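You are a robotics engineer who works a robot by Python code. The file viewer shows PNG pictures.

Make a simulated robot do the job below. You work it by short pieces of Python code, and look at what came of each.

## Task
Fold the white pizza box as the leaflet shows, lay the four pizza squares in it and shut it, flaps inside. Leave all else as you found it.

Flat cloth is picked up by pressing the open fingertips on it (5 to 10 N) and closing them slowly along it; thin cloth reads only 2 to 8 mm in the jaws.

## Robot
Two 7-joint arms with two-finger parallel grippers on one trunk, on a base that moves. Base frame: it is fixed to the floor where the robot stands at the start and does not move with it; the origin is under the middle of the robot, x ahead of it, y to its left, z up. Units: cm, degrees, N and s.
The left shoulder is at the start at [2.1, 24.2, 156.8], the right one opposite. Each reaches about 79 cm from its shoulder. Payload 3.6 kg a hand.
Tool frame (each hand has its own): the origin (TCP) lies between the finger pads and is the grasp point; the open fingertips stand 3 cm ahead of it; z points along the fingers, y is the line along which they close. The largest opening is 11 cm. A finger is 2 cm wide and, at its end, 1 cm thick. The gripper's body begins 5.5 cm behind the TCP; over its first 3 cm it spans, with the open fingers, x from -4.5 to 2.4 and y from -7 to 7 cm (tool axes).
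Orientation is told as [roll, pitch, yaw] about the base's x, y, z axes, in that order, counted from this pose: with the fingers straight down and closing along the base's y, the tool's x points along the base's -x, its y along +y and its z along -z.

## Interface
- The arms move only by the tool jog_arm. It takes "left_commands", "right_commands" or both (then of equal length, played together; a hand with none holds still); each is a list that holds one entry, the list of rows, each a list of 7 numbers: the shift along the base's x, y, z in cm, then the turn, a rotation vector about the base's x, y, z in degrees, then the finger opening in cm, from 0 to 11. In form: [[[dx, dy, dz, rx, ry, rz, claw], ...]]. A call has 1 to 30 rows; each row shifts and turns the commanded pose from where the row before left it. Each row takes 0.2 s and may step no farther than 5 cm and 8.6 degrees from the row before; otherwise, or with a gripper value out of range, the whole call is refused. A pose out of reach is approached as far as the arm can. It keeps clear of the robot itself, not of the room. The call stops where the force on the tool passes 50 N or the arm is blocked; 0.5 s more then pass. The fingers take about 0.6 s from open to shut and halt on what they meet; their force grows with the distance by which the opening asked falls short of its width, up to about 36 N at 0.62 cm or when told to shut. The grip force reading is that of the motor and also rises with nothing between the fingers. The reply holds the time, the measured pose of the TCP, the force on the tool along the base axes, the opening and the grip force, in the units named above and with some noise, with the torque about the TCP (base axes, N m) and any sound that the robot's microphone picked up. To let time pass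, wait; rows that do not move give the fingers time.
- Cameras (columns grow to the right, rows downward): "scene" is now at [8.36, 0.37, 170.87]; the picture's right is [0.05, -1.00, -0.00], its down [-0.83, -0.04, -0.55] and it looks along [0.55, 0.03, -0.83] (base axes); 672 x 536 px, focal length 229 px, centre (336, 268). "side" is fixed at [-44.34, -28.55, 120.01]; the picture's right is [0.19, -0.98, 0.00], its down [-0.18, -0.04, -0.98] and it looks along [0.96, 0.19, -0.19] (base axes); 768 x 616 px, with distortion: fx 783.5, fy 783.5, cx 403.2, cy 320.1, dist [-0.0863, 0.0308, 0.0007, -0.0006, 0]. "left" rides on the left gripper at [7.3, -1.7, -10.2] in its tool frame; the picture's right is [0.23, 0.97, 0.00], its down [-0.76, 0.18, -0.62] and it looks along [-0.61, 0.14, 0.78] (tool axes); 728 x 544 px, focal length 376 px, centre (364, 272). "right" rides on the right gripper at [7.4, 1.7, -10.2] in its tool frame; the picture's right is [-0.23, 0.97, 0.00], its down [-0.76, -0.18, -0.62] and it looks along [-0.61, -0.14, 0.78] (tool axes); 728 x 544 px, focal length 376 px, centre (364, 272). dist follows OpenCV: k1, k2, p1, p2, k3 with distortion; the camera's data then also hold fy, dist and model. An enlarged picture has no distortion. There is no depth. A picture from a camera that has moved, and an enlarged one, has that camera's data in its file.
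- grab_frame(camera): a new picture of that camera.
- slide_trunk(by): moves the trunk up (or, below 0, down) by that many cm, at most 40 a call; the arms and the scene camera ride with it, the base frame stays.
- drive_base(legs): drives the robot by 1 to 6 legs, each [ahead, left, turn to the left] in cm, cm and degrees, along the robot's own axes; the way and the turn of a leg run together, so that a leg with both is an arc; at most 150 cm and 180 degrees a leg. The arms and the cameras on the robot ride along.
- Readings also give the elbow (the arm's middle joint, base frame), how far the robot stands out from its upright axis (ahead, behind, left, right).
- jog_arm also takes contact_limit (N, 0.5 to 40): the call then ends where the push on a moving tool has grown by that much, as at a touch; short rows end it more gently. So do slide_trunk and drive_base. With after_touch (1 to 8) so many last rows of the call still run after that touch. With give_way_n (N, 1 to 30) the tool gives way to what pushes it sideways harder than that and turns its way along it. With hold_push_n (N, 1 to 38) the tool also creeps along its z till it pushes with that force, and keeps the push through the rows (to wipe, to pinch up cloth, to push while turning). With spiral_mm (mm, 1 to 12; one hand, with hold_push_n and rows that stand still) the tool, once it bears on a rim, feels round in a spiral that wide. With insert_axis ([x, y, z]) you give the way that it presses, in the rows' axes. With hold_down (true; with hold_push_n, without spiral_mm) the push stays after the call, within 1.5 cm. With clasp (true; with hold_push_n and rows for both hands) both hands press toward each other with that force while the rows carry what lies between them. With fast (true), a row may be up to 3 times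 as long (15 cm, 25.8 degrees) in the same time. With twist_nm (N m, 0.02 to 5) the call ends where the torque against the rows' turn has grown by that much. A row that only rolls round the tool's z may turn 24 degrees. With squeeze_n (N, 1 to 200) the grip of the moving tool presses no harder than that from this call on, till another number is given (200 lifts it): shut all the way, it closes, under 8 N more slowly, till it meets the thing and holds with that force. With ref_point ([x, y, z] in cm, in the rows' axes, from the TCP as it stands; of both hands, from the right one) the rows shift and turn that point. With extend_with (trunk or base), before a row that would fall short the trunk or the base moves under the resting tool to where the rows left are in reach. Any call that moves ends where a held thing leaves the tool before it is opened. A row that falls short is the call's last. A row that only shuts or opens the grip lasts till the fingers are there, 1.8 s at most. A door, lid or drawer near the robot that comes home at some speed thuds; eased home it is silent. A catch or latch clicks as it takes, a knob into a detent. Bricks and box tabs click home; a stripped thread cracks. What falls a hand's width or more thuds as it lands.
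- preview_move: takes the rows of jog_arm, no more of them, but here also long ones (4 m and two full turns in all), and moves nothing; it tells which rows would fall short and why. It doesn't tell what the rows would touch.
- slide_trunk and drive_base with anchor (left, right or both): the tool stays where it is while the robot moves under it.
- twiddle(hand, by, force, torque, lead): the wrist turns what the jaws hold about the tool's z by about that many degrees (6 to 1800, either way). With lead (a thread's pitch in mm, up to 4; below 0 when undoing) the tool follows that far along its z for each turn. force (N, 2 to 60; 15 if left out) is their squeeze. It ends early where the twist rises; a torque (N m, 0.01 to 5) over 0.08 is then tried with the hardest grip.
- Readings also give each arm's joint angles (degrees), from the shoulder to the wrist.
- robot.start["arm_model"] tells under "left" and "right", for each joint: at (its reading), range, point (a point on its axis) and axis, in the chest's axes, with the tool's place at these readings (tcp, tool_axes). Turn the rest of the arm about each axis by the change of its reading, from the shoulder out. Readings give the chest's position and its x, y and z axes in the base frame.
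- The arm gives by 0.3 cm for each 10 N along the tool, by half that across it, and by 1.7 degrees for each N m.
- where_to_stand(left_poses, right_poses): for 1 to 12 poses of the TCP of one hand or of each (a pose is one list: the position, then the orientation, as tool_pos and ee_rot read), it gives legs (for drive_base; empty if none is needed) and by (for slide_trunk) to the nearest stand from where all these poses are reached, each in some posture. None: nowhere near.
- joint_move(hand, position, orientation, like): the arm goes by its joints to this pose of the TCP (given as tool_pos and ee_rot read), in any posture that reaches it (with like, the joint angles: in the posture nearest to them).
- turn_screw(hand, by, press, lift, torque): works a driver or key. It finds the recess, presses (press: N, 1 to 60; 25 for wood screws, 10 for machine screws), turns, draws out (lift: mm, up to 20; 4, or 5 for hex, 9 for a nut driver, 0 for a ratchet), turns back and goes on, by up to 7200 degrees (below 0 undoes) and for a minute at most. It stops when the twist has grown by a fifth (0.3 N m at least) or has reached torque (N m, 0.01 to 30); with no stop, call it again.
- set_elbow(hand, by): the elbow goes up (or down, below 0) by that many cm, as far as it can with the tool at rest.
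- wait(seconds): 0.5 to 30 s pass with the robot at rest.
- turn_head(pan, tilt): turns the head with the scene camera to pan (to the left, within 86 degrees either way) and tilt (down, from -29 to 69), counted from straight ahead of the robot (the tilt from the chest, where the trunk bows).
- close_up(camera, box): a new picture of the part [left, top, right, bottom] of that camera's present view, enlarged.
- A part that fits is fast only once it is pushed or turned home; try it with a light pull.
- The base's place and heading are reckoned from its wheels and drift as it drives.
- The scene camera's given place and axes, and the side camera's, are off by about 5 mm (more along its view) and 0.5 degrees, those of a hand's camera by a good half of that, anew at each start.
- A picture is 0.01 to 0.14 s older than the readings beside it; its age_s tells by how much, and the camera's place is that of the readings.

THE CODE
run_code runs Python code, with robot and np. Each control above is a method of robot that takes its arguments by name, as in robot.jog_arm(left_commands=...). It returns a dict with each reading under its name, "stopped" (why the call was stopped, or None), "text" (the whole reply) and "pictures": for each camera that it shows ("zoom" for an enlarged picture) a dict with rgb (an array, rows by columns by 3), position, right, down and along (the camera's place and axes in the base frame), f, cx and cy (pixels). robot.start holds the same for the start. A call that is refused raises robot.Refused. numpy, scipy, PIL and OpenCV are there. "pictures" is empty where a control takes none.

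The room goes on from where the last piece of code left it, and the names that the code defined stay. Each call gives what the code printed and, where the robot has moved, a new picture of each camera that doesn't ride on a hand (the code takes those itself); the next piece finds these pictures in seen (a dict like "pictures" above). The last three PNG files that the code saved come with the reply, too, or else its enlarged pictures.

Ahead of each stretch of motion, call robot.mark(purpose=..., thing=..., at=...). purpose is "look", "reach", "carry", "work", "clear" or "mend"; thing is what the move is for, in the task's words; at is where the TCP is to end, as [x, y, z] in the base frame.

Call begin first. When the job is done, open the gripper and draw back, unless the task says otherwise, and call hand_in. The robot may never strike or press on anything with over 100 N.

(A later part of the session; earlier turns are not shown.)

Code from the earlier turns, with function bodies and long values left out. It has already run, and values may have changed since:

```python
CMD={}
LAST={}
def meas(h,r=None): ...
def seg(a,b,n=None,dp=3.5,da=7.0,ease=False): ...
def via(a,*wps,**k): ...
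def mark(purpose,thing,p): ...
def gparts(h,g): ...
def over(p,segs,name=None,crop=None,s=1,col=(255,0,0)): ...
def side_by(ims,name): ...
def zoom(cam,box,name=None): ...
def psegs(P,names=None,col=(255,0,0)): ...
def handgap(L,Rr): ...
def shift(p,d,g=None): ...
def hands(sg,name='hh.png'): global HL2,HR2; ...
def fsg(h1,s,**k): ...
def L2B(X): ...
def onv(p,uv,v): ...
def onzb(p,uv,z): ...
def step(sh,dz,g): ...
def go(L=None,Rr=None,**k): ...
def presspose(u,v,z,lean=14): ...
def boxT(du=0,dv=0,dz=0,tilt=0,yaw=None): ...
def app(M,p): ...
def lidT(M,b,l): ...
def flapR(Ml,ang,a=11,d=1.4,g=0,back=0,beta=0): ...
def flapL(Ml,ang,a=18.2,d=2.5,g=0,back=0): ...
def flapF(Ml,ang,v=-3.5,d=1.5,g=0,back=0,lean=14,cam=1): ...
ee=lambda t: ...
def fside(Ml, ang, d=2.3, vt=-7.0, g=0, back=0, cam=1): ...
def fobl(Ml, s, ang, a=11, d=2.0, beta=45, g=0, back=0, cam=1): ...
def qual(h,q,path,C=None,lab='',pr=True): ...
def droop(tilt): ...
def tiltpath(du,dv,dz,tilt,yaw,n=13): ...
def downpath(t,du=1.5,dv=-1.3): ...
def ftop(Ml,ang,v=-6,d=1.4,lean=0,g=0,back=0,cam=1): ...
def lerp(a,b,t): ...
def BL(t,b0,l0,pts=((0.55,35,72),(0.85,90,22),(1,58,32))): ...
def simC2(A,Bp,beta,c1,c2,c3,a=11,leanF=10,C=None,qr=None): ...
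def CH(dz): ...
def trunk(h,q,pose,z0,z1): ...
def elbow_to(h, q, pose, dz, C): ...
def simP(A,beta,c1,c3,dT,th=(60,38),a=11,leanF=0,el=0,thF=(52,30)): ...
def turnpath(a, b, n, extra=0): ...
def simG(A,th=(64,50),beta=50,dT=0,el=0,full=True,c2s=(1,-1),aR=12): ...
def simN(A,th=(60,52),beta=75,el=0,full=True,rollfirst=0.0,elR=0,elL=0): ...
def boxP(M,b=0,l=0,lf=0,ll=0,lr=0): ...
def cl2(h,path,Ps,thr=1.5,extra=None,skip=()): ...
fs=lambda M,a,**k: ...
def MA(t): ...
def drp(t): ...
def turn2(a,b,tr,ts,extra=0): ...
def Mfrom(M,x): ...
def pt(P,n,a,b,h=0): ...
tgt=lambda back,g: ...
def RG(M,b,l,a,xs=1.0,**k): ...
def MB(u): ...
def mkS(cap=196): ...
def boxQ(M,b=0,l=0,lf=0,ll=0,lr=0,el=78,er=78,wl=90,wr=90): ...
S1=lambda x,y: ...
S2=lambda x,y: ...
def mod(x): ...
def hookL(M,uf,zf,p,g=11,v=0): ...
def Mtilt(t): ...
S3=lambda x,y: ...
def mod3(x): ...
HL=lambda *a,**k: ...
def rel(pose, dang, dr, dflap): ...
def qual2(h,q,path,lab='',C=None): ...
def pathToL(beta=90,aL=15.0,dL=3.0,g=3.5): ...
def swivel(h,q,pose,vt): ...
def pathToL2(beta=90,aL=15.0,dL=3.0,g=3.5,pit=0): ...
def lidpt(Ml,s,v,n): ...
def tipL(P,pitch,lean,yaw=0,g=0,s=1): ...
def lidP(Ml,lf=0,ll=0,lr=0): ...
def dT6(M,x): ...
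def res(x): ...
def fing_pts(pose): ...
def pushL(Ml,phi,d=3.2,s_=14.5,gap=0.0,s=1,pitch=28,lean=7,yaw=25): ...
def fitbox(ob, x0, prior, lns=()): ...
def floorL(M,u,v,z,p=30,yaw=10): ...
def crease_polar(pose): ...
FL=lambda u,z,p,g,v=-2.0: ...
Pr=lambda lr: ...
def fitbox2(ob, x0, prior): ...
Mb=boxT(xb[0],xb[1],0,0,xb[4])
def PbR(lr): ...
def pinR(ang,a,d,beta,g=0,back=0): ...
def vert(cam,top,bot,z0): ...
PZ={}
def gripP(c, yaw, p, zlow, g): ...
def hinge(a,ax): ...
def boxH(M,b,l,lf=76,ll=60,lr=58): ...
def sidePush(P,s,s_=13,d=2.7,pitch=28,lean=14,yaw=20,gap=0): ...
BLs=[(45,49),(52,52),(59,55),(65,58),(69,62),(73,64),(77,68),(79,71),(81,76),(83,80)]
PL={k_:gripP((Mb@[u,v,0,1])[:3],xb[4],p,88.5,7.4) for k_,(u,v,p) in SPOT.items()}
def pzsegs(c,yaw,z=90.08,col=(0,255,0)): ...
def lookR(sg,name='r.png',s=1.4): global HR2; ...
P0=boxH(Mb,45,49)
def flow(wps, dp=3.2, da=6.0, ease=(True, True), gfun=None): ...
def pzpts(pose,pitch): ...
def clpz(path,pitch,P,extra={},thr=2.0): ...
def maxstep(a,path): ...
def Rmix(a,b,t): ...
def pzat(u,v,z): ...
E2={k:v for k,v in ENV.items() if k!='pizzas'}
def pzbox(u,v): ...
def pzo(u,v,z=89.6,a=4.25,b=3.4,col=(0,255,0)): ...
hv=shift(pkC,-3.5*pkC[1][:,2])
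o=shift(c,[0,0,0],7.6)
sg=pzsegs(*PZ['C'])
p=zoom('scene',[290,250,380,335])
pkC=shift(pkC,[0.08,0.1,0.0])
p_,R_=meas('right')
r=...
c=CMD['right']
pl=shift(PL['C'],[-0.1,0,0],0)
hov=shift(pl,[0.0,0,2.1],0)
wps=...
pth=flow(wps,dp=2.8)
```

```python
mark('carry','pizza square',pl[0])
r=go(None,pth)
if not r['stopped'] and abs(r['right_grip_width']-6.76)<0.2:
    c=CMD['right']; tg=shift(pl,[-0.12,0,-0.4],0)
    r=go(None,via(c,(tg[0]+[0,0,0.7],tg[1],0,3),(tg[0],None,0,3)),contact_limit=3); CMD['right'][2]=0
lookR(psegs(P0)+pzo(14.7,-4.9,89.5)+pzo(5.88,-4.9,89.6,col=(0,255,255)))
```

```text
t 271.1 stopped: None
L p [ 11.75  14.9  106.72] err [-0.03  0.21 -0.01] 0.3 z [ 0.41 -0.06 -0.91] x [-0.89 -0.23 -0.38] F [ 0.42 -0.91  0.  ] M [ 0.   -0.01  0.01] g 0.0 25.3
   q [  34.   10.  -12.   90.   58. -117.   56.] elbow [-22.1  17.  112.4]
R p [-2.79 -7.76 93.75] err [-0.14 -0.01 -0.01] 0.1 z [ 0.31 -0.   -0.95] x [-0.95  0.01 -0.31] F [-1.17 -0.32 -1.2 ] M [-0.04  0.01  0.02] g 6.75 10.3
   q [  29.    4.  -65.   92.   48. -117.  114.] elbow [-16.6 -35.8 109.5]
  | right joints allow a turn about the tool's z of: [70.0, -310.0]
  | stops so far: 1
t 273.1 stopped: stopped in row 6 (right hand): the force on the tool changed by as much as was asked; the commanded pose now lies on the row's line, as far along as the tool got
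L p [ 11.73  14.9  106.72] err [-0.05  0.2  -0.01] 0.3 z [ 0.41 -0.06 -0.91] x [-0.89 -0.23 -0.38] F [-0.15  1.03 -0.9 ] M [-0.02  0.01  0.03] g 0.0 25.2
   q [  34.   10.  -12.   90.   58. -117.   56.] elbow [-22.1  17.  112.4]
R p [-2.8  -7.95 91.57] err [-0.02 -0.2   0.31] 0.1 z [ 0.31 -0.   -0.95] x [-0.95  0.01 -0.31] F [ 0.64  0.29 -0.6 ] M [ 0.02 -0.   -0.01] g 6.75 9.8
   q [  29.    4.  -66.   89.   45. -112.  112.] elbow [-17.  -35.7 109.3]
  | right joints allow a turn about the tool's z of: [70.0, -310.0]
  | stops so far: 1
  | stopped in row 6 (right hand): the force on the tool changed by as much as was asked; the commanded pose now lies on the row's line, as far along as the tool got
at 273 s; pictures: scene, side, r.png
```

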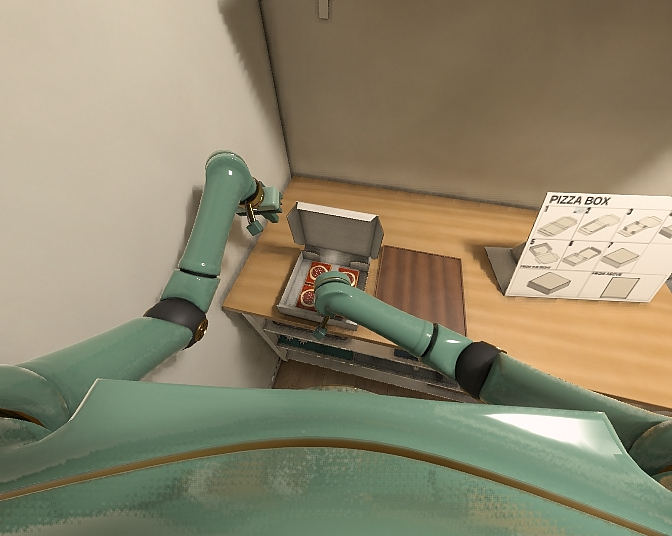

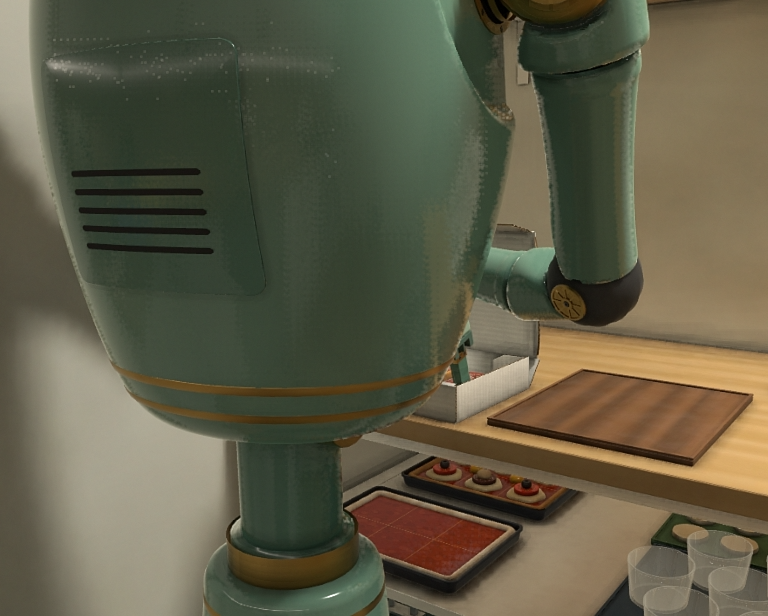

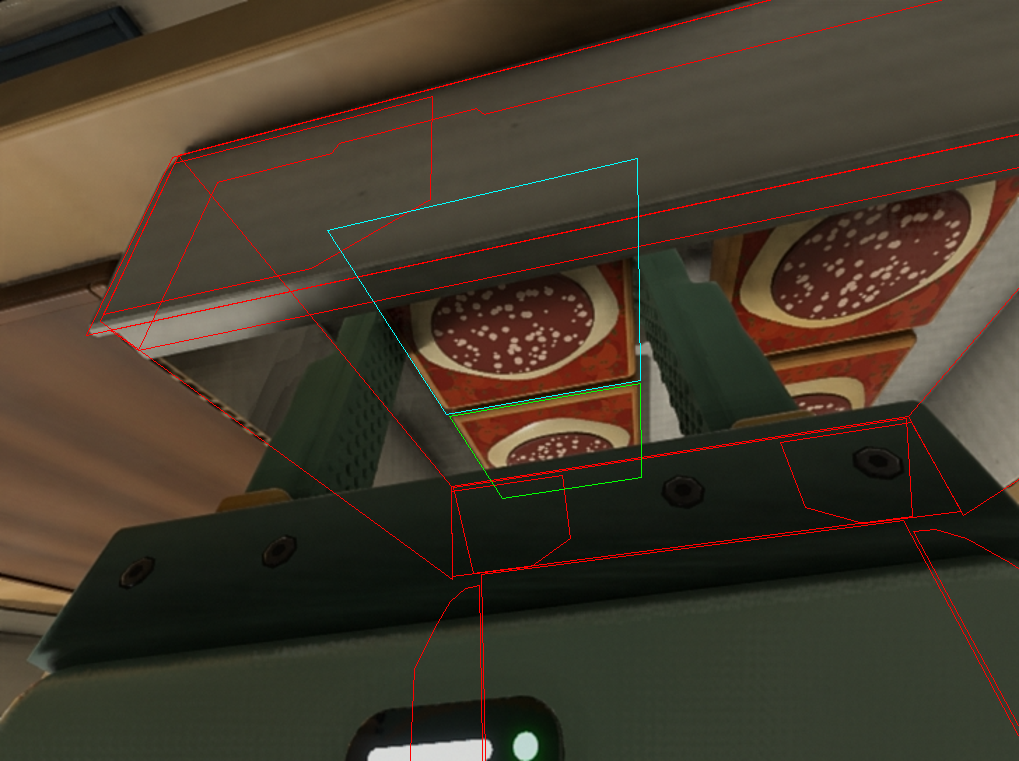

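```python
def BL(t):
    A=np.array(BLs,float); th=A.sum(1)-90; return np.interp(t,th,A[:,0]),np.interp(t,th,A[:,1])
LP=dict(pitch=29,lean=13,yaw=24); RP=dict(pitch=24,lean=15,yaw=15)
def pair(b,l,fl,fr,gap=0,s_=13,d=2.7,M=None,gl=None):
    P=boxH(Mb if M is None else M,b,l,74,fl,fr)
    return sidePush(P,1,s_,d,gap=gap if gl is None else gl,**LP),sidePush(P,-1,s_,d,gap=gap,**RP),P
preL,preR,_=pair(45,49,60,58,gap=0.8)
push=[pair(45,49,a,a-2*(99-a)/39) for a in np.linspace(60,99,6)]
ths=np.linspace(4,73,16)[1:]
sweep=[pair(*BL(t),99,99) for t in ths]
cR=[CMD['right'][0],CMD['right'][1],6.8]; o=shift(cR,[0,0,0],7.6)
wR=[o,shift(o,[0,0,3.0]),[np.array([-1.8,-10,98.5]),Rmix(o[1],preR[1],0.2),7.0],[np.array([3.0,-17.5,104.5]),Rmix(o[1],preR[1],0.8),1.5],[preR[0]+[-2.5,-1.5,0.0],preR[1],0],preR]
pR=flow(wR); maxstep(o,pR)
cL=CMD['left']; pL=flow([cL,preL]); print(len(pL),preL[0],preR[0])
cl2('right',pR,[P0]*len(pR),2.0,E2); cl2('left',pL,[P0]*len(pL),2.0,E2)
for nm,S in (('push',push),('sweep',sweep)):
    print(nm); cl2('left',[s[0] for s in S],[s[2] for s in S],2.0,E2); cl2('right',[s[1] for s in S],[s[2] for s in S],2.0,E2); handgap([s[0] for s in S],[s[1] for s in S])
qL=qual2('left',LAST['left_joint angles'],pL+[s[0] for s in push],'L push'); qL2=qual2('left',qL,[s[0] for s in sweep],'L sweep')
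qR=qual2('right',LAST['right_joint angles'],pR+[s[1] for s in push],'R push'); qR2=qual2('right',qR,[s[1] for s in sweep],'R sweep')
```

```text
rows 11 max step 3.39 4.94
6 [ 11.98  11.88 107.16] [ 12.23 -17.99 107.28]
right near {('f+', 'base'): (1.3, 0), ('f+', 'table'): (1.65, 0), ('f-', 'base'): (1.31, 0), ('f-', 'wallR'): (0.7, 0), ('f-', 'table'): (1.66, 0), ('f+', 'flapR'): (0.61, 10), ('f-', 'flapR'): (1.44, 10), ('body', 'flapF'): (1.95, 10)}
left near {('body', 'flapF'): (1.59, 2), ('f-', 'flapL'): (0.43, 5), ('f+', 'flapL'): (1.27, 5)}
push
left near {('f+', 'flapL'): (0.48, 0), ('f-', 'flapL'): (-0.11, 0), ('body', 'flapF'): (1.64, 5), ('f-', 'lid'): (1.4, 5)}
right near {('f+', 'flapR'): (-0.11, 0), ('f-', 'flapR'): (0.64, 0), ('body', 'flapF'): (1.55, 5), ('f+', 'lid'): (1.06, 5), ('f-', 'lid'): (1.87, 5)}
hand gap (13.73, 5, 'cam', 'cam')
sweep
left near {('f+', 'flapL'): (0.9, 0), ('f-', 'lid'): (0.25, 14), ('f-', 'flapL'): (-0.11, 14), ('f-', 'flapF'): (1.33, 8), ('body', 'flapF'): (1.3, 3), ('body', 'lid'): (1.9, 11), ('f+', 'lid'): (1.58, 14), ('f+', 'wallL'): (1.14, 14), ('f-', 'wallL'): (1.22, 14)}
right near {('f+', 'lid'): (0.4, 14), ('f+', 'flapR'): (-0.01, 14), ('f+', 'flapF'): (1.62, 7), ('f-', 'lid'): (1.73, 14), ('f-', 'flapR'): (0.94, 0), ('body', 'flapF'): (1.38, 2), ('body', 'lid'): (1.98, 10), ('f+', 'wallR'): (1.27, 14), ('f-', 'wallR'): (1.23, 14)}
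hand gap (13.73, 0, 'cam', 'cam')
L push l 12 min [  29    3  -12   90   56 -117   57] max [  34    9   -8   96   58 -112   69] end [  29    3   -9   96   56 -113   69] bend 91 94 reach 46.5 elb [-24  13 110] vmax 17 zmin 110
        elbow-body min 32.3
L sweep l 15 min [   1    4   -9   99   49 -116   60] max [ 27   9  -8 115  58 -96  71] end [  1   9  -9 113  49 -96  60] bend 80 94 reach 43.3 elb [-39  14 106] vmax 14 zmin 106
        elbow-body min 29.0
R push r 17 min [  25    4  -65   91   46 -127  107] max [  36   22  -37  118   64 -112  119] end [  36   15  -39  103   60 -113  110] bend 91 101 reach 46.4 elb [-12 -42 113] vmax -35 zmin 109
        elbow-body min 30.1
R sweep r 15 min [  17   16  -52  106   40 -117  112] max [  34   21  -40  118   60 -101  118] end [  17   21  -52  115   40 -101  116] bend 83 95 reach 40.8 elb [-21 -46 108] vmax -42 zmin 108
        elbow-body min 35.7
at 273 s; pictures: none, as the robot has not moved
```

```python
LP=dict(pitch=29,lean=16,yaw=24); RP=dict(pitch=24,lean=17,yaw=15)
preL,preR,_=pair(45,49,60,58,gap=0.8)
push=[pair(45,49,a,a-2*(99-a)/39) for a in np.linspace(60,99,6)]
sweep=[pair(*BL(t),99,99) for t in ths]
wR=[o,shift(o,[0,0,3.0]),[np.array([-1.8,-9.5,98.5]),Rmix(o[1],preR[1],0.2),7.0],[np.array([3.0,-17.5,104.5]),Rmix(o[1],preR[1],0.8),1.5],[preR[0]+[-2.5,-1.5,0.0],preR[1],0],preR]
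pR=flow(wR); pL=flow([cL,preL])
for nm,S in (('push',push),('sweep',sweep)):
    print(nm); cl2('left',[s[0] for s in S],[s[2] for s in S],1.5,E2); cl2('right',[s[1] for s in S],[s[2] for s in S],1.5,E2)
qL=qual2('left',LAST['left_joint angles'],pL+[s[0] for s in push],'L push'); qL2=qual2('left',qL,[s[0] for s in sweep],'L sweep')
qR=qual2('right',LAST['right_joint angles'],pR+[s[1] for s in push],'R push'); qR2=qual2('right',qR,[s[1] for s in sweep],'R sweep')
def lowpt(R,n):
    C=np.array([[i,j,3.] for i in (-1,1) for j in (-1,1)]); return C[np.argmax(C@R.T@n)]
def topPress(P,s_=12.5,v=7.5,gap=0,pitch=24,lean=16,yaw=24,s=1):
    Tl=P['lid'][0]; R=tipL([0,0,0],pitch,lean,yaw,s=s)[1]
    return [(Tl@[s_,v,-0.15-gap,1])[:3]-R@lowpt(R,Tl[:3,2]),R,0]
def frontPush(P,v=-7.0,d=2.5,gap=0,pitch=17,lean=8,yaw=0):
    Tf=P['flapF'][0]; R=tipL([0,0,0],pitch,lean,yaw,s=-1)[1]
    return [(Tf@[d,v,-0.15-gap,1])[:3]-R@lowpt(R,Tf[:3,2]),R,0]
Pa=boxH(Mb,83,80,74,87,87); Pb=boxH(Mb,84,85,98,87,87); Pc=boxH(Mb,86,86,93,87,87); Pd=boxH(Mb,89,91,88,87,87)
eL,eR,_=sweep[-1]
L2=flow([eL,shift(eL,[0,1.5,0.3]),shift(eL,[0,1.0,4.5]),topPress(Pa,gap=0.8),topPress(Pa)]); L3=seg(L2[-1],topPress(Pb),n=3)+seg(topPress(Pb),topPress(Pd),n=3)
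fp=frontPush(Pa,gap=0.8)
R2=flow([eR,shift(eR,[0,-1.5,0.3]),[np.array([-8.5,-16.5,100.5]),Rmix(eR[1],fp[1],0.6),0],shift(fp,[-1,-1.5,0]),fp]); R3=seg(fp,frontPush(Pb),n=3)+seg(frontPush(Pb),frontPush(Pc,d=1.6),n=3)
qual2('left',qL2,L2+L3,'L top'); qual2('right',qR2,R2+R3,'R front'); handgap(L3,R3)
cl2('right',R2,[Pa]*len(R2),1.5,E2); cl2('left',L2,[Pa]*len(L2),1.5,E2); cl2('right',[frontPush(Pb)],[Pb],1.5,E2)
print(frontPush(Pb)[0],topPress(Pb)[0])
X=np.vstack(list(gparts('right',0).values()))@fp[1].T+fp[0]; dd=np.hypot(X[:,0]+39.2,X[:,1]+15.2); print('hand-body axis',dd.min(),X[dd.argmin()])
```

```text
push
left near {('f+', 'flapL'): (0.5, 0), ('f-', 'flapL'): (-0.07, 1), ('f-', 'lid'): (1.42, 5)}
right near {('f+', 'flapR'): (-0.1, 0), ('f-', 'flapR'): (0.63, 0), ('f+', 'lid'): (1.07, 5)}
sweep
left near {('f+', 'flapL'): (0.88, 0), ('f-', 'lid'): (0.42, 14), ('f-', 'flapL'): (-0.0, 11), ('body', 'flapF'): (1.37, 2), ('f+', 'wallL'): (1.06, 14), ('f-', 'wallL'): (1.18, 14)}
right near {('f+', 'lid'): (0.51, 14), ('f+', 'flapR'): (-0.0, 14), ('f-', 'flapR'): (0.93, 0), ('body', 'flapF'): (1.47, 2), ('f+', 'wallR'): (1.24, 14), ('f-', 'wallR'): (1.18, 14)}
L push l 12 min [  29    4  -12   90   58 -117   57] max [  34    9   -6   96   60 -111   68] end [  29    4   -8   96   59 -112   68] bend 90 94 reach 46.6 elb [-24  13 110] vmax 17 zmin 110
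        elbow-body min 32.3
L sweep l 15 min [   1    4   -7   99   52 -115   58] max [ 26   8  -6 115  61 -96  71] end [  1   8  -6 112  52 -96  58] bend 80 94 reach 43.5 elb [-39  13 106] vmax 13 zmin 106
        elbow-body min 28.6
R push r 17 min [  25    4  -65   91   46 -126  106] max [  35   23  -36  119   64 -109  119] end [  35   16  -39  104   60 -110  109] bend 89 100 reach 46.4 elb [-12 -42 113] vmax -35 zmin 109
        elbow-body min 30.1
R sweep r 15 min [  16   17  -51  107   39 -114  111] max [ 34  22 -40 118  60 -97 117] end [ 16  22 -51 115  39 -97 115] bend 81 92 reach 40.6 elb [-21 -46 108] vmax -43 zmin 108
        elbow-body min 36.0
L top l 12 min [   1    3  -13  109   51 -115   57] max [ 10  10  -4 118  59 -97  73] end [   5    5  -13  109   51 -103   66] bend 80 93 reach 39.7 elb [-36  12 106] vmax 14 zmin 106
        elbow-body min 27.0
R front r 14 min [  12    5  -61  111   40 -135  114] max [ 19  24 -50 129  52 -97 122] end [  18    8  -61  111   47 -123  118] bend 80 106 reach 38.8 elb [-21 -39 107] vmax -37 zmin 107
        elbow-body min 27.7
hand gap (3.36, 5, 'cam', 'body')
right near {('f+', 'flapR'): (0.67, 0), ('f+', 'flapF'): (0.88, 7), ('f-', 'flapF'): (0.8, 7)}
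left near {('f-', 'flapL'): (0.75, 0), ('f-', 'lid'): (0.5, 5), ('f+', 'lid'): (-0.0, 5)}
right near {('f+', 'earFR'): (1.4, 0), ('f+', 'front'): (1.0, 0), ('f+', 'spine'): (0.9, 0), ('f+', 'inner'): (1.18, 0), ('f+', 'lid'): (1.08, 0), ('f+', 'flapF'): (0.02, 0), ('f-', 'earFR'): (1.27, 0), ('f-', 'front'): (0.86, 0), ('f-', 'spine'): (0.77, 0), ('f-', 'inner'): (1.04, 0), ('f-', 'lid'): (1.12, 0), ('f-', 'flapF'): (-0.0, 0)}
[-8.48 -9.17 97.11] [ 0.36  5.04 99.24]
hand-body axis 16.202016005740948 [-23.59 -10.85 109.87]
at 273 s; pictures: none, as the robot has not moved
```

```python
mark('clear','pizza square',pR[2][0])
r=go(None,[o])
n=len(pR); pL2=[cL]*(n-len(pL))+pL
handgap(pL2,pR); cl2('right',pR,[P0]*n,1.5,E2); cl2('left',pL2,[P0]*n,1.5,E2)
mark('reach','lid side flaps',preR[0])
r=go(pL2,pR,squeeze_n=200)
hands(psegs(P0))
p=zoom('scene',[260,180,420,345]); over(p,psegs(P0),'s.png',s=1.4)
```

```text
t 273.6 stopped: None
L p [ 11.73  14.9  106.73] err [-0.05  0.2  -0.  ] 0.3 z [ 0.41 -0.06 -0.91] x [-0.89 -0.23 -0.38] F [-0.1  -0.49 -0.4 ] M [ 0.03  0.   -0.01] g 0.0 25.1
   q [  34.   10.  -12.   90.   58. -117.   56.] elbow [-22.1  17.  112.4]
R p [-2.86 -7.9  91.64] err [-0.07  0.05  0.07] 0.3 z [ 0.31 -0.   -0.95] x [-0.95  0.01 -0.31] F [-0.48  0.33  0.  ] M [ 0.01  0.   -0.03] g 7.64 0.0
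   q [  29.    4.  -66.   89.   45. -112.  112.] elbow [-16.6 -35.5 109.7]
  | right joints allow a turn about the tool's z of: [70.0, -310.0]
  | stops so far: 1
hand gap (12.45, 1, 'cam', 'wrist')
right near {('f+', 'base'): (1.29, 0), ('f-', 'base'): (1.3, 0), ('f-', 'wallR'): (0.7, 0), ('f+', 'flapR'): (0.7, 10), ('f-', 'flapR'): (1.43, 10)}
left near {('f-', 'flapL'): (0.57, 10), ('f+', 'flapL'): (1.3, 10)}
t 276.3 stopped: None
L p [ 11.88  12.11 107.14] err [-0.1   0.1   0.08] 0.4 z [ 0.49 -0.24 -0.84] x [-0.8  -0.51 -0.32] F [-0.01 -0.22 -0.2 ] M [-0.01 -0.02 -0.03] g 0.0 25.1
   q [  31.    6.   -6.   92.   60. -111.   65.] elbow [-23.5  14.9 111.1]
R p [ 12.17 -18.15 107.17] err [-0.06 -0.07 -0.04] 0.3 z [ 0.4   0.27 -0.87] x [-0.88  0.36 -0.3 ] F [ 0.87 -0.7  -0.1 ] M [ 0.01  0.04 -0.02] g 0.0 27.7
   q [  34.   20.  -36.  105.   62. -109.  106.] elbow [-12.6 -43.8 112.8]
  | left joints allow a turn about the tool's z of: [250.0, -90.0]
  | right joints allow a turn about the tool's z of: [90.0, -300.0]
  | stops so far: 1
at 276 s; pictures: scene, side, hh.png, s.png
```

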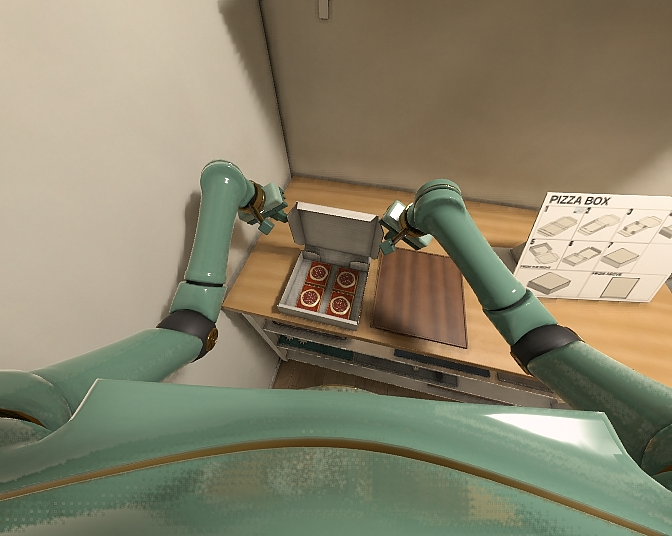

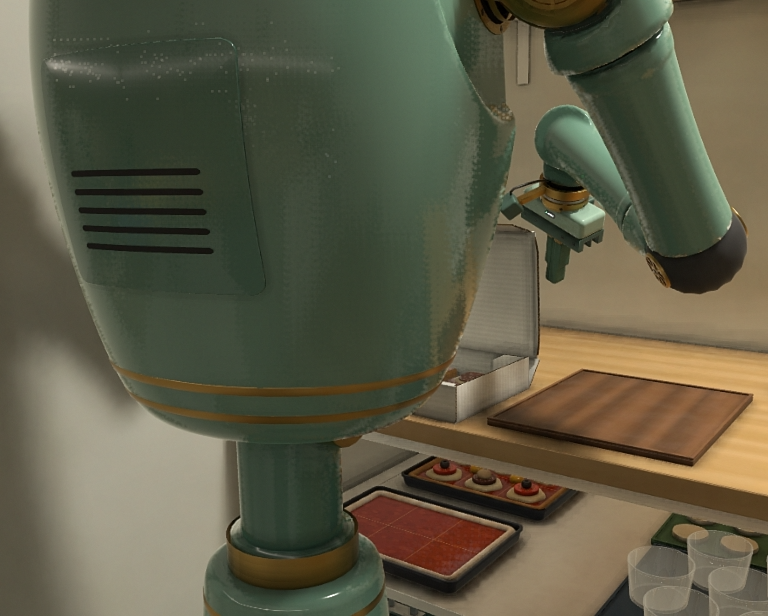

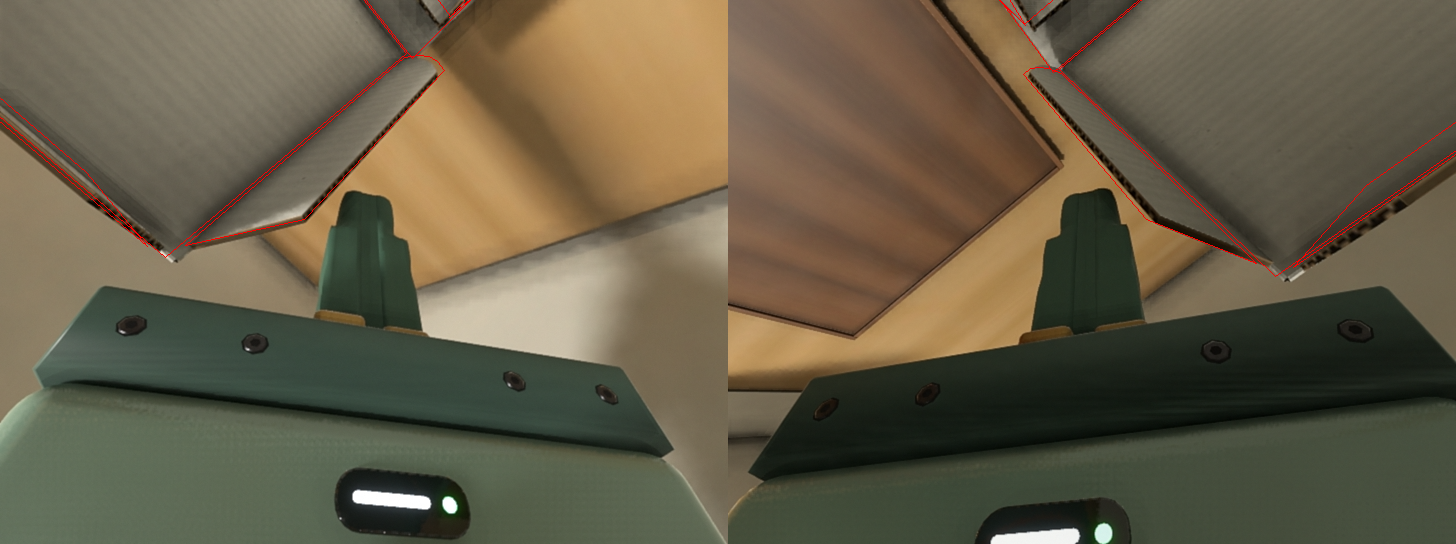

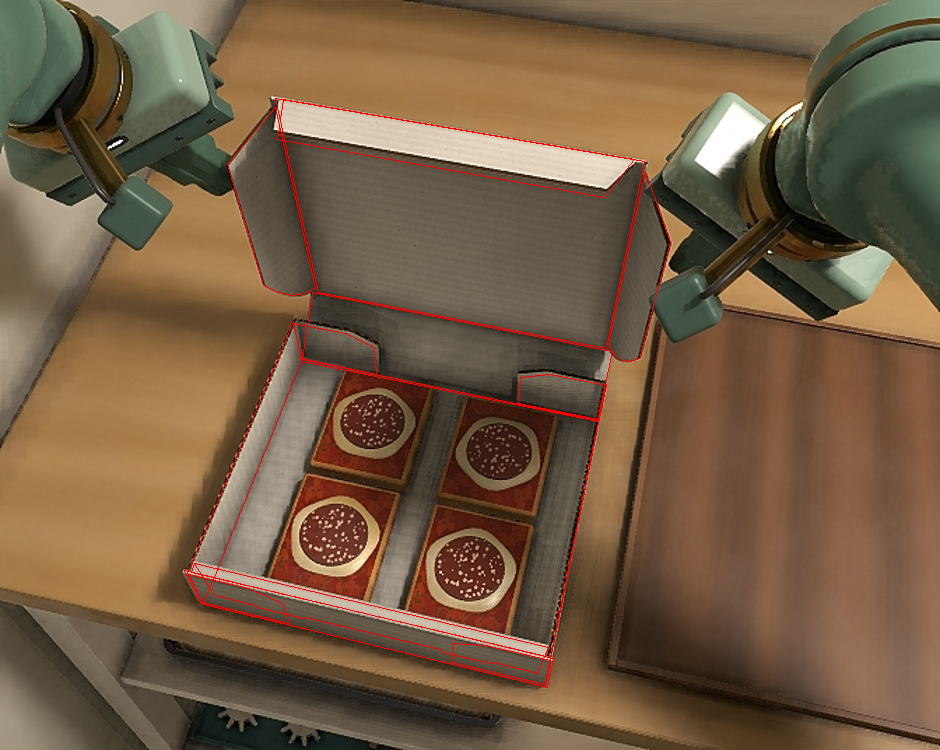

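```python
ex=lambda a: 0.32*(a-60)/39   # arm give under the flap's spring
def pushed(b,l,a,ar=None,e=None,M=None,**k):
    L_,R_,P=pair(b,l,a,a if ar is None else ar,M=M,**k); e=ex(a) if e is None else e; y=(Mb if M is None else M)[:3,1]
    return shift(L_,-e*y),shift(R_,e*y),P
S=[pushed(45,49,a,a-2*(99-a)/39) for a in np.linspace(60,99,7)]
mark('work','lid side flaps',S[-1][1][0])
r=go([s[0] for s in S]+[S[-1][0]]*2,[s[1] for s in S]+[S[-1][1]]*2,contact_limit=12)
P1=S[-1][2]
hands(psegs(P1))
p=zoom('scene',[260,180,420,345]); over(p,psegs(P1),'s.png',s=1.4)
```

```text
t 278.3 stopped: None
L p [ 10.9    9.52 107.03] err [-0.13  0.26  0.04] 0.7 z [ 0.49 -0.23 -0.84] x [-0.8  -0.51 -0.32] F [-0.17  4.66 -0.7 ] M [0.13 0.01 0.03] g 0.0 25.4
   q [  29.    4.   -8.   96.   58. -112.   68.] elbow [-24.3  13.4 110.6]
R p [ 11.21 -15.2  107.05] err [-0.04  0.06 -0.09] 0.2 z [ 0.41  0.27 -0.87] x [-0.88  0.36 -0.3 ] F [ 0.45 -4.31  0.  ] M [-0.11 -0.03 -0.02] g 0.0 28.3
   q [  35.   16.  -39.  104.   60. -110.  109.] elbow [-12.4 -41.9 112.7]
  | left joints allow a turn about the tool's z of: [260.0, -60.0]
  | right joints allow a turn about the tool's z of: [80.0, -300.0]
  | stops so far: 1
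at 278 s; pictures: scene, side, hh.png, s.png
```

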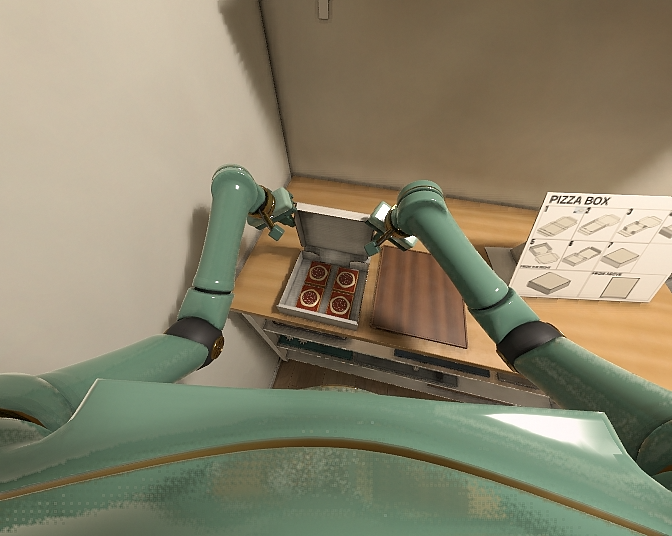

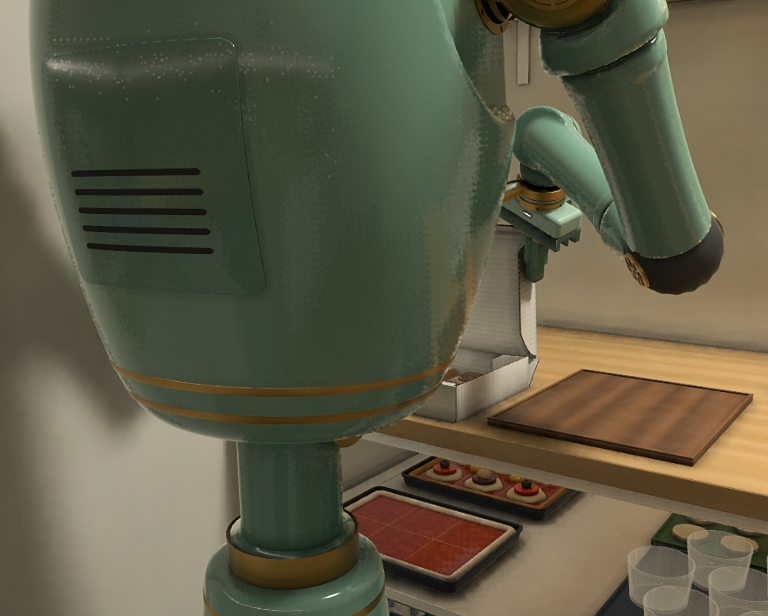

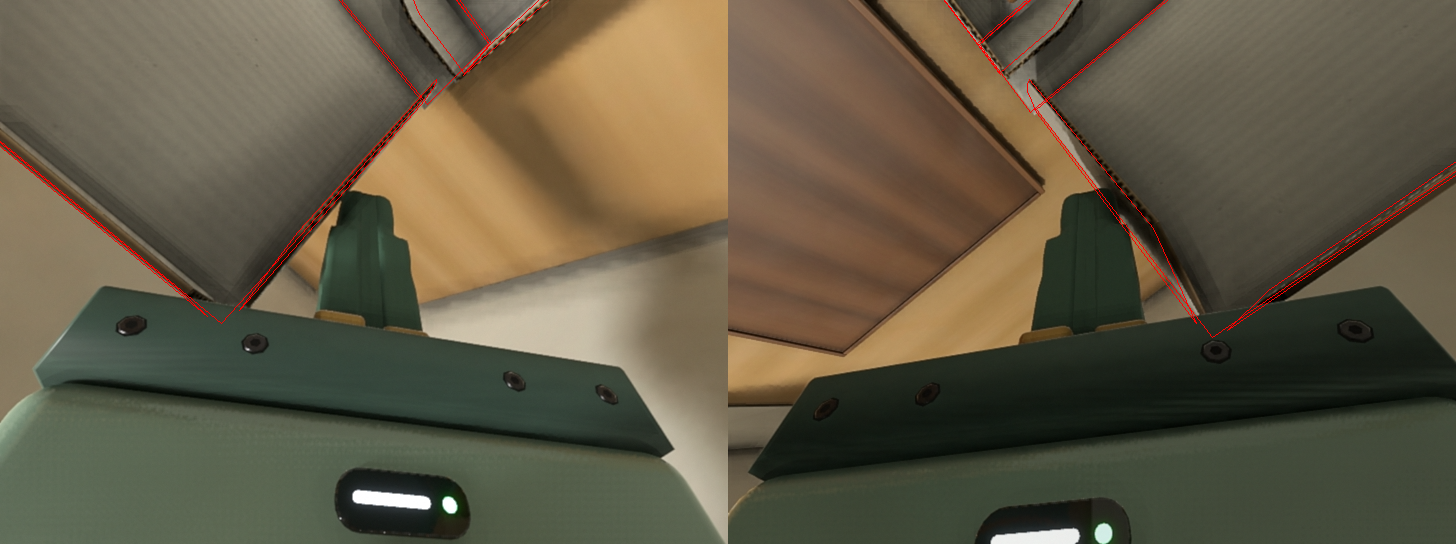

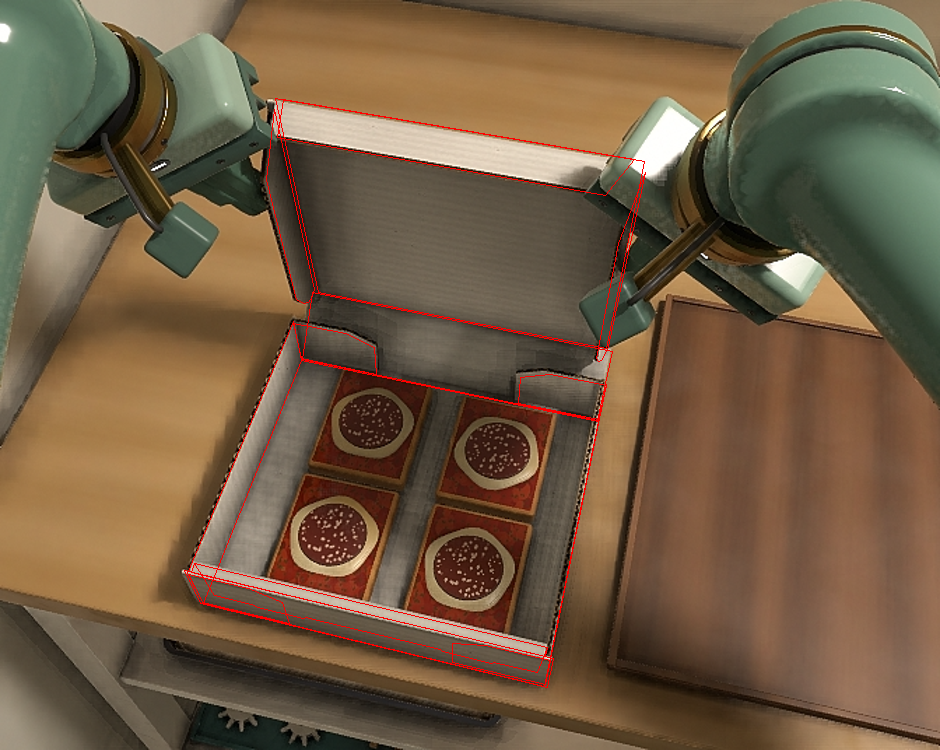

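```python
Mb1=boxT(0.48,-1.72,0,0,-0.5); P1=boxH(Mb1,45,49,74,99,99)
zl=zoom('left',[280,0,560,240]); zr=zoom('right',[220,0,500,240])
side_by([over(zl,psegs(P1)),over(zr,psegs(P1))],'z.png')
zs=zoom('side',[400,200,580,430]); over(zs,psegs(P1),'zs.png')
```

```text
at 278 s; pictures: z.png, zs.png
```

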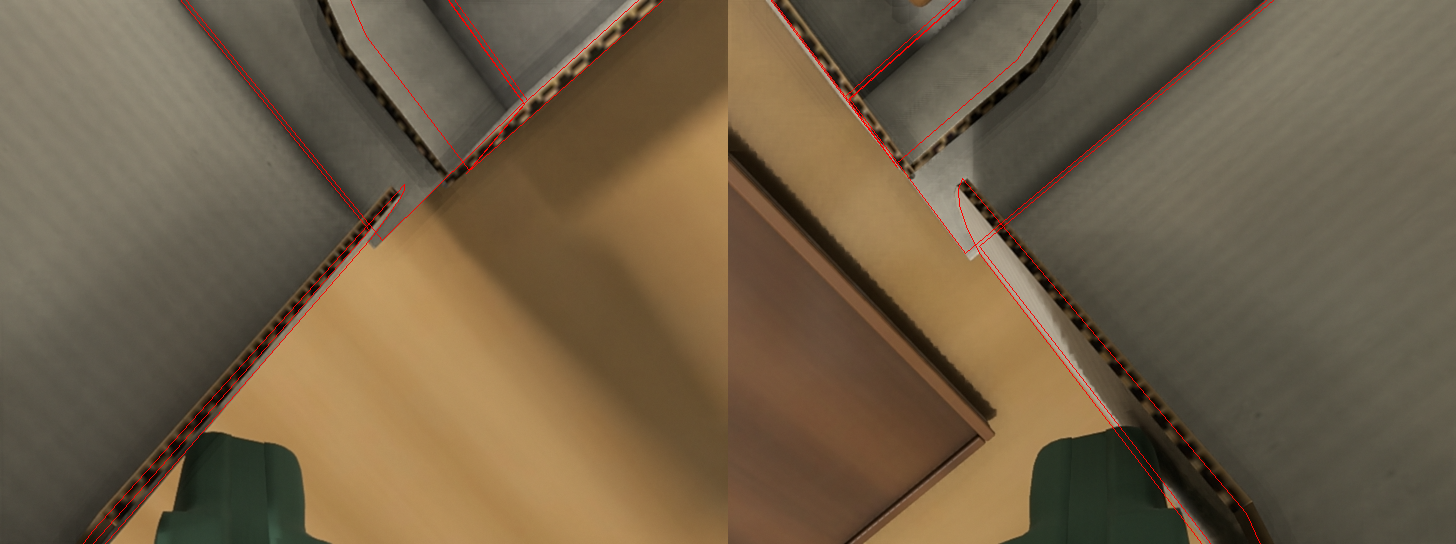

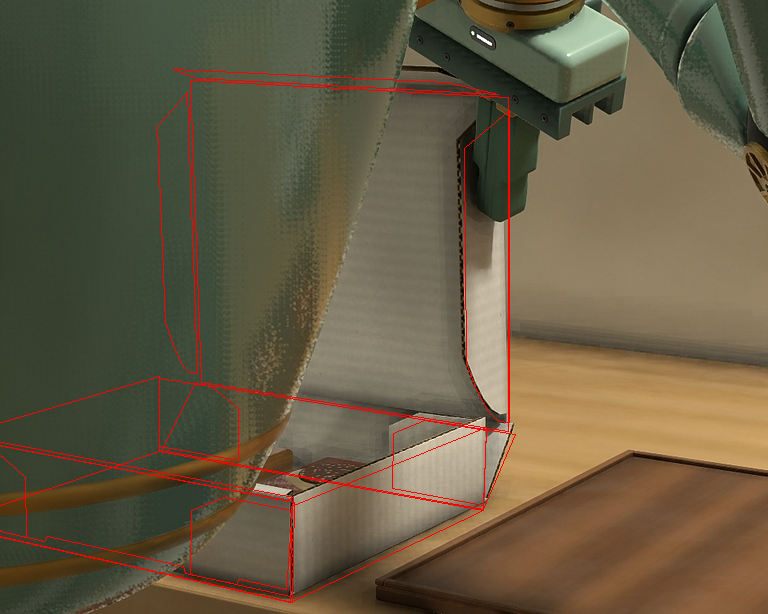

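```python
t1=np.r_[4+38*(0.5*np.linspace(0,1,13)+0.25*(1-np.cos(np.pi*np.linspace(0,1,13))))][1:]
S=[pushed(*BL(t),99) for t in t1]; print(np.round([BL(t) for t in t1]).tolist())
qual2('left',LAST['left_joint angles'],[s[0] for s in S],'L')
mark('work','lid',S[-1][1][0])
r=go([s[0] for s in S]+[S[-1][0]]*2,[s[1] for s in S]+[S[-1][1]]*2,contact_limit=8)
P2=boxH(Mb1,*BL(42),74,99,99)
hands(psegs(P2))
p=zoom('scene',[260,200,400,345]); over(p,psegs(P2),'s.png',s=1.4)
zs=zoom('side',[400,240,580,430]); over(zs,psegs(P2),'zs.png')
```

```text
[[46.0, 50.0], [48.0, 50.0], [50.0, 51.0], [53.0, 52.0], [55.0, 53.0], [58.0, 55.0], [61.0, 56.0], [64.0, 57.0], [66.0, 59.0], [67.0, 60.0], [69.0, 62.0], [70.0, 62.0]]
L l 12 min [  11    4   -8   97   59 -115   68] max [  28    6   -7  113   60 -111   71] end [  11    6   -7  113   59 -111   68] bend 91 93 reach 44.1 elb [-33  13 107] vmax 13 zmin 107
        elbow-body min 29.3
t 282.8 stopped: None
L p [  2.2    9.51 103.44] err [0.09 0.15 0.22] 0.7 z [ 0.49 -0.23 -0.84] x [-0.8  -0.51 -0.32] F [-0.2   2.33  1.4 ] M [ 0.05 -0.04  0.03] g 0.0 25.4
   q [  11.    7.   -7.  114.   59. -112.   69.] elbow [-32.9  13.9 106.8]
R p [  2.42 -15.18 103.5 ] err [ 0.08 -0.01  0.13] 0.3 z [ 0.41  0.27 -0.87] x [-0.88  0.36 -0.3 ] F [ 0.57 -3.37  2.4 ] M [-0.05 -0.03 -0.02] g 0.0 27.6
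   q [  22.   18.  -44.  118.   52. -112.  116.] elbow [-18.  -43.7 109.3]
  | left joints allow a turn about the tool's z of: [270.0, -40.0]
  | right joints allow a turn about the tool's z of: [80.0, -350.0]
  | stops so far: 1
at 283 s; pictures: scene, side, hh.png, s.png, zs.png
```

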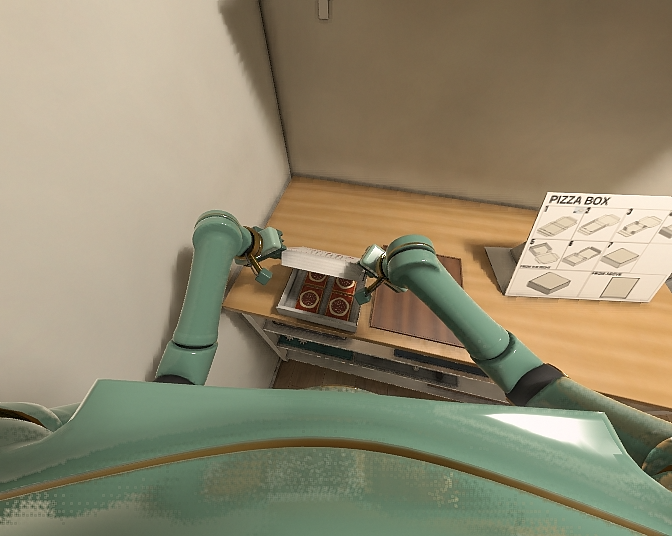

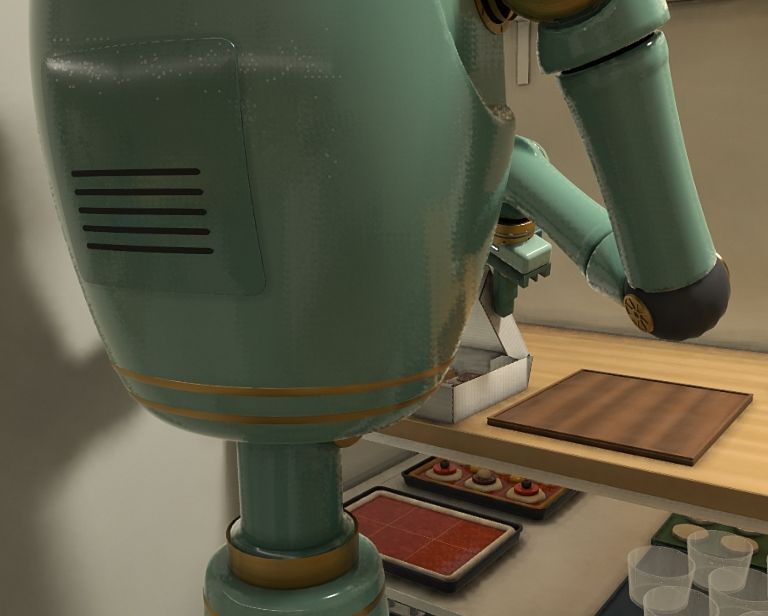

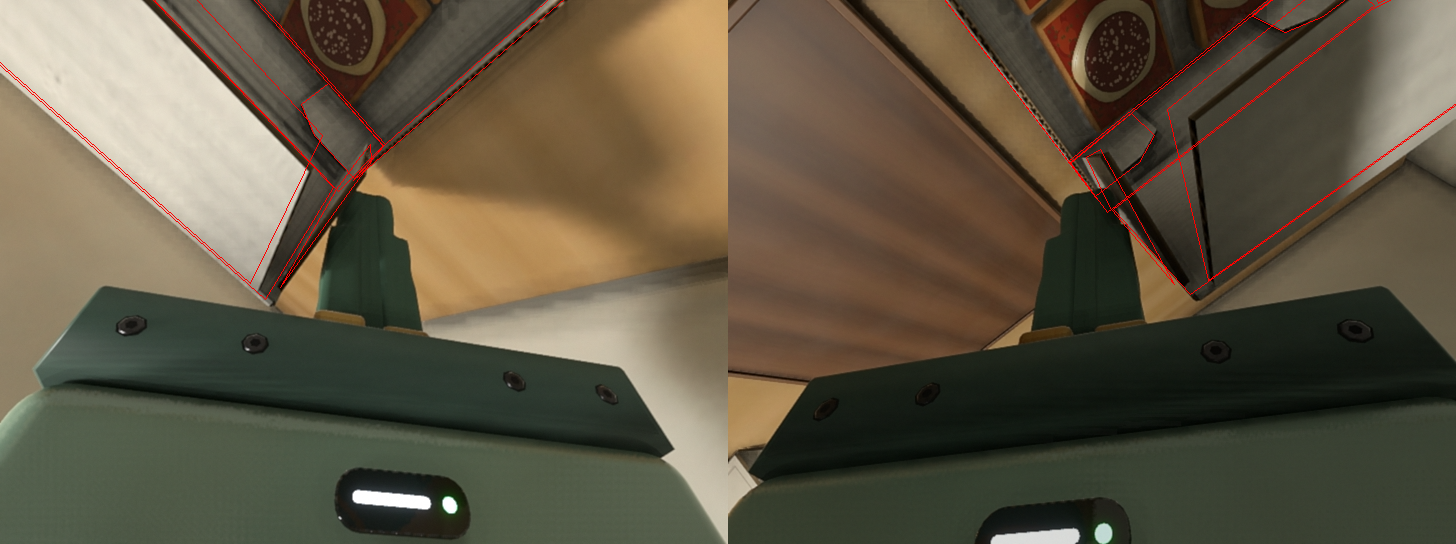

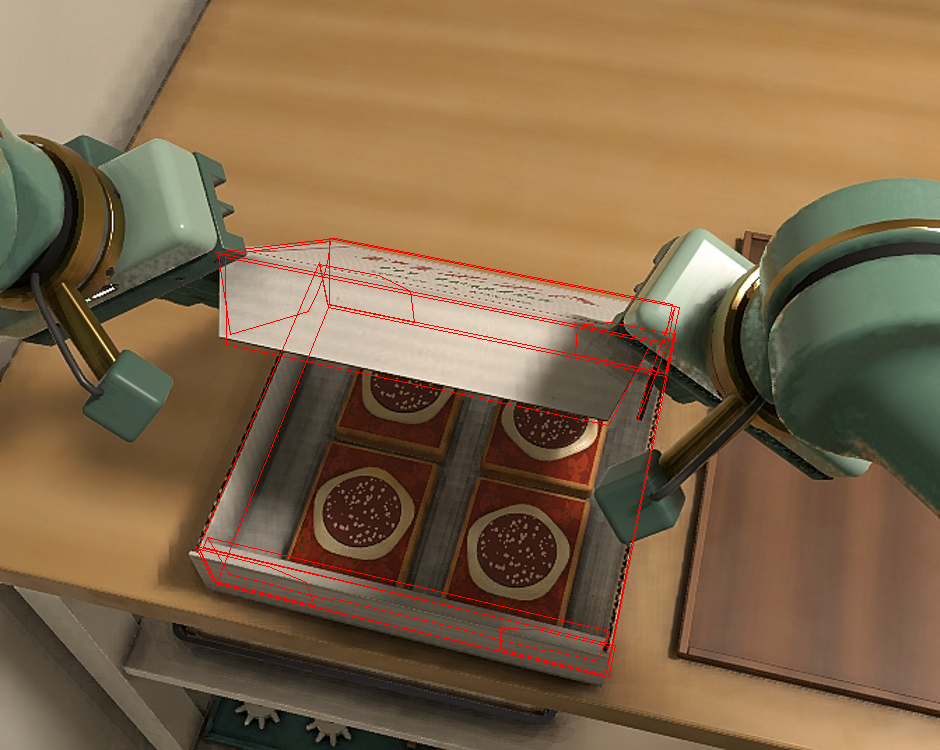

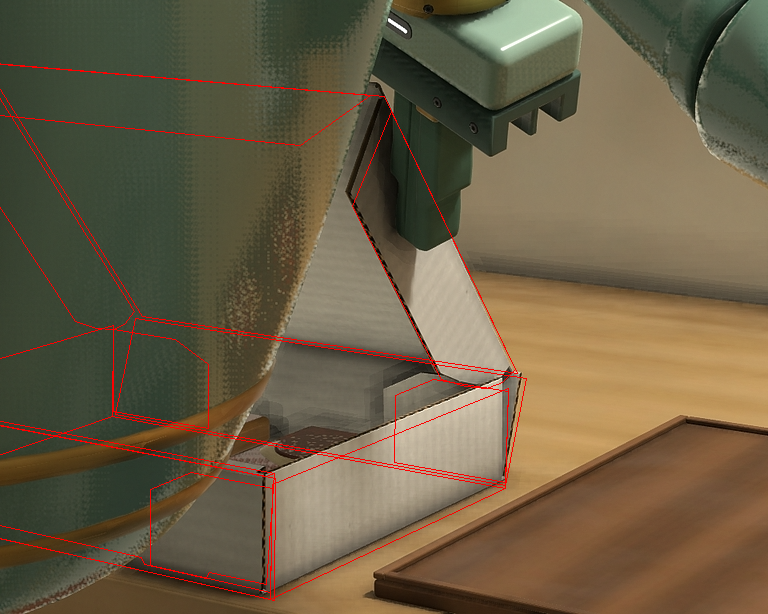

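```python
zl=zoom('left',[280,80,440,220]); zr=zoom('right',[310,90,470,230])
side_by([over(zl,[]),over(zr,[])],'z.png')
side_by([over(zl,psegs(P2)),over(zr,psegs(P2))],'z2.png')
zs=zoom('side',[480,320,545,400]); over(zs,[],'zs.png')
print(zl['rgb'].shape,zs['rgb'].shape)
```

```text
(544, 728, 3) (614, 768, 3)
at 283 s; pictures: z.png, z2.png, zs.png
```

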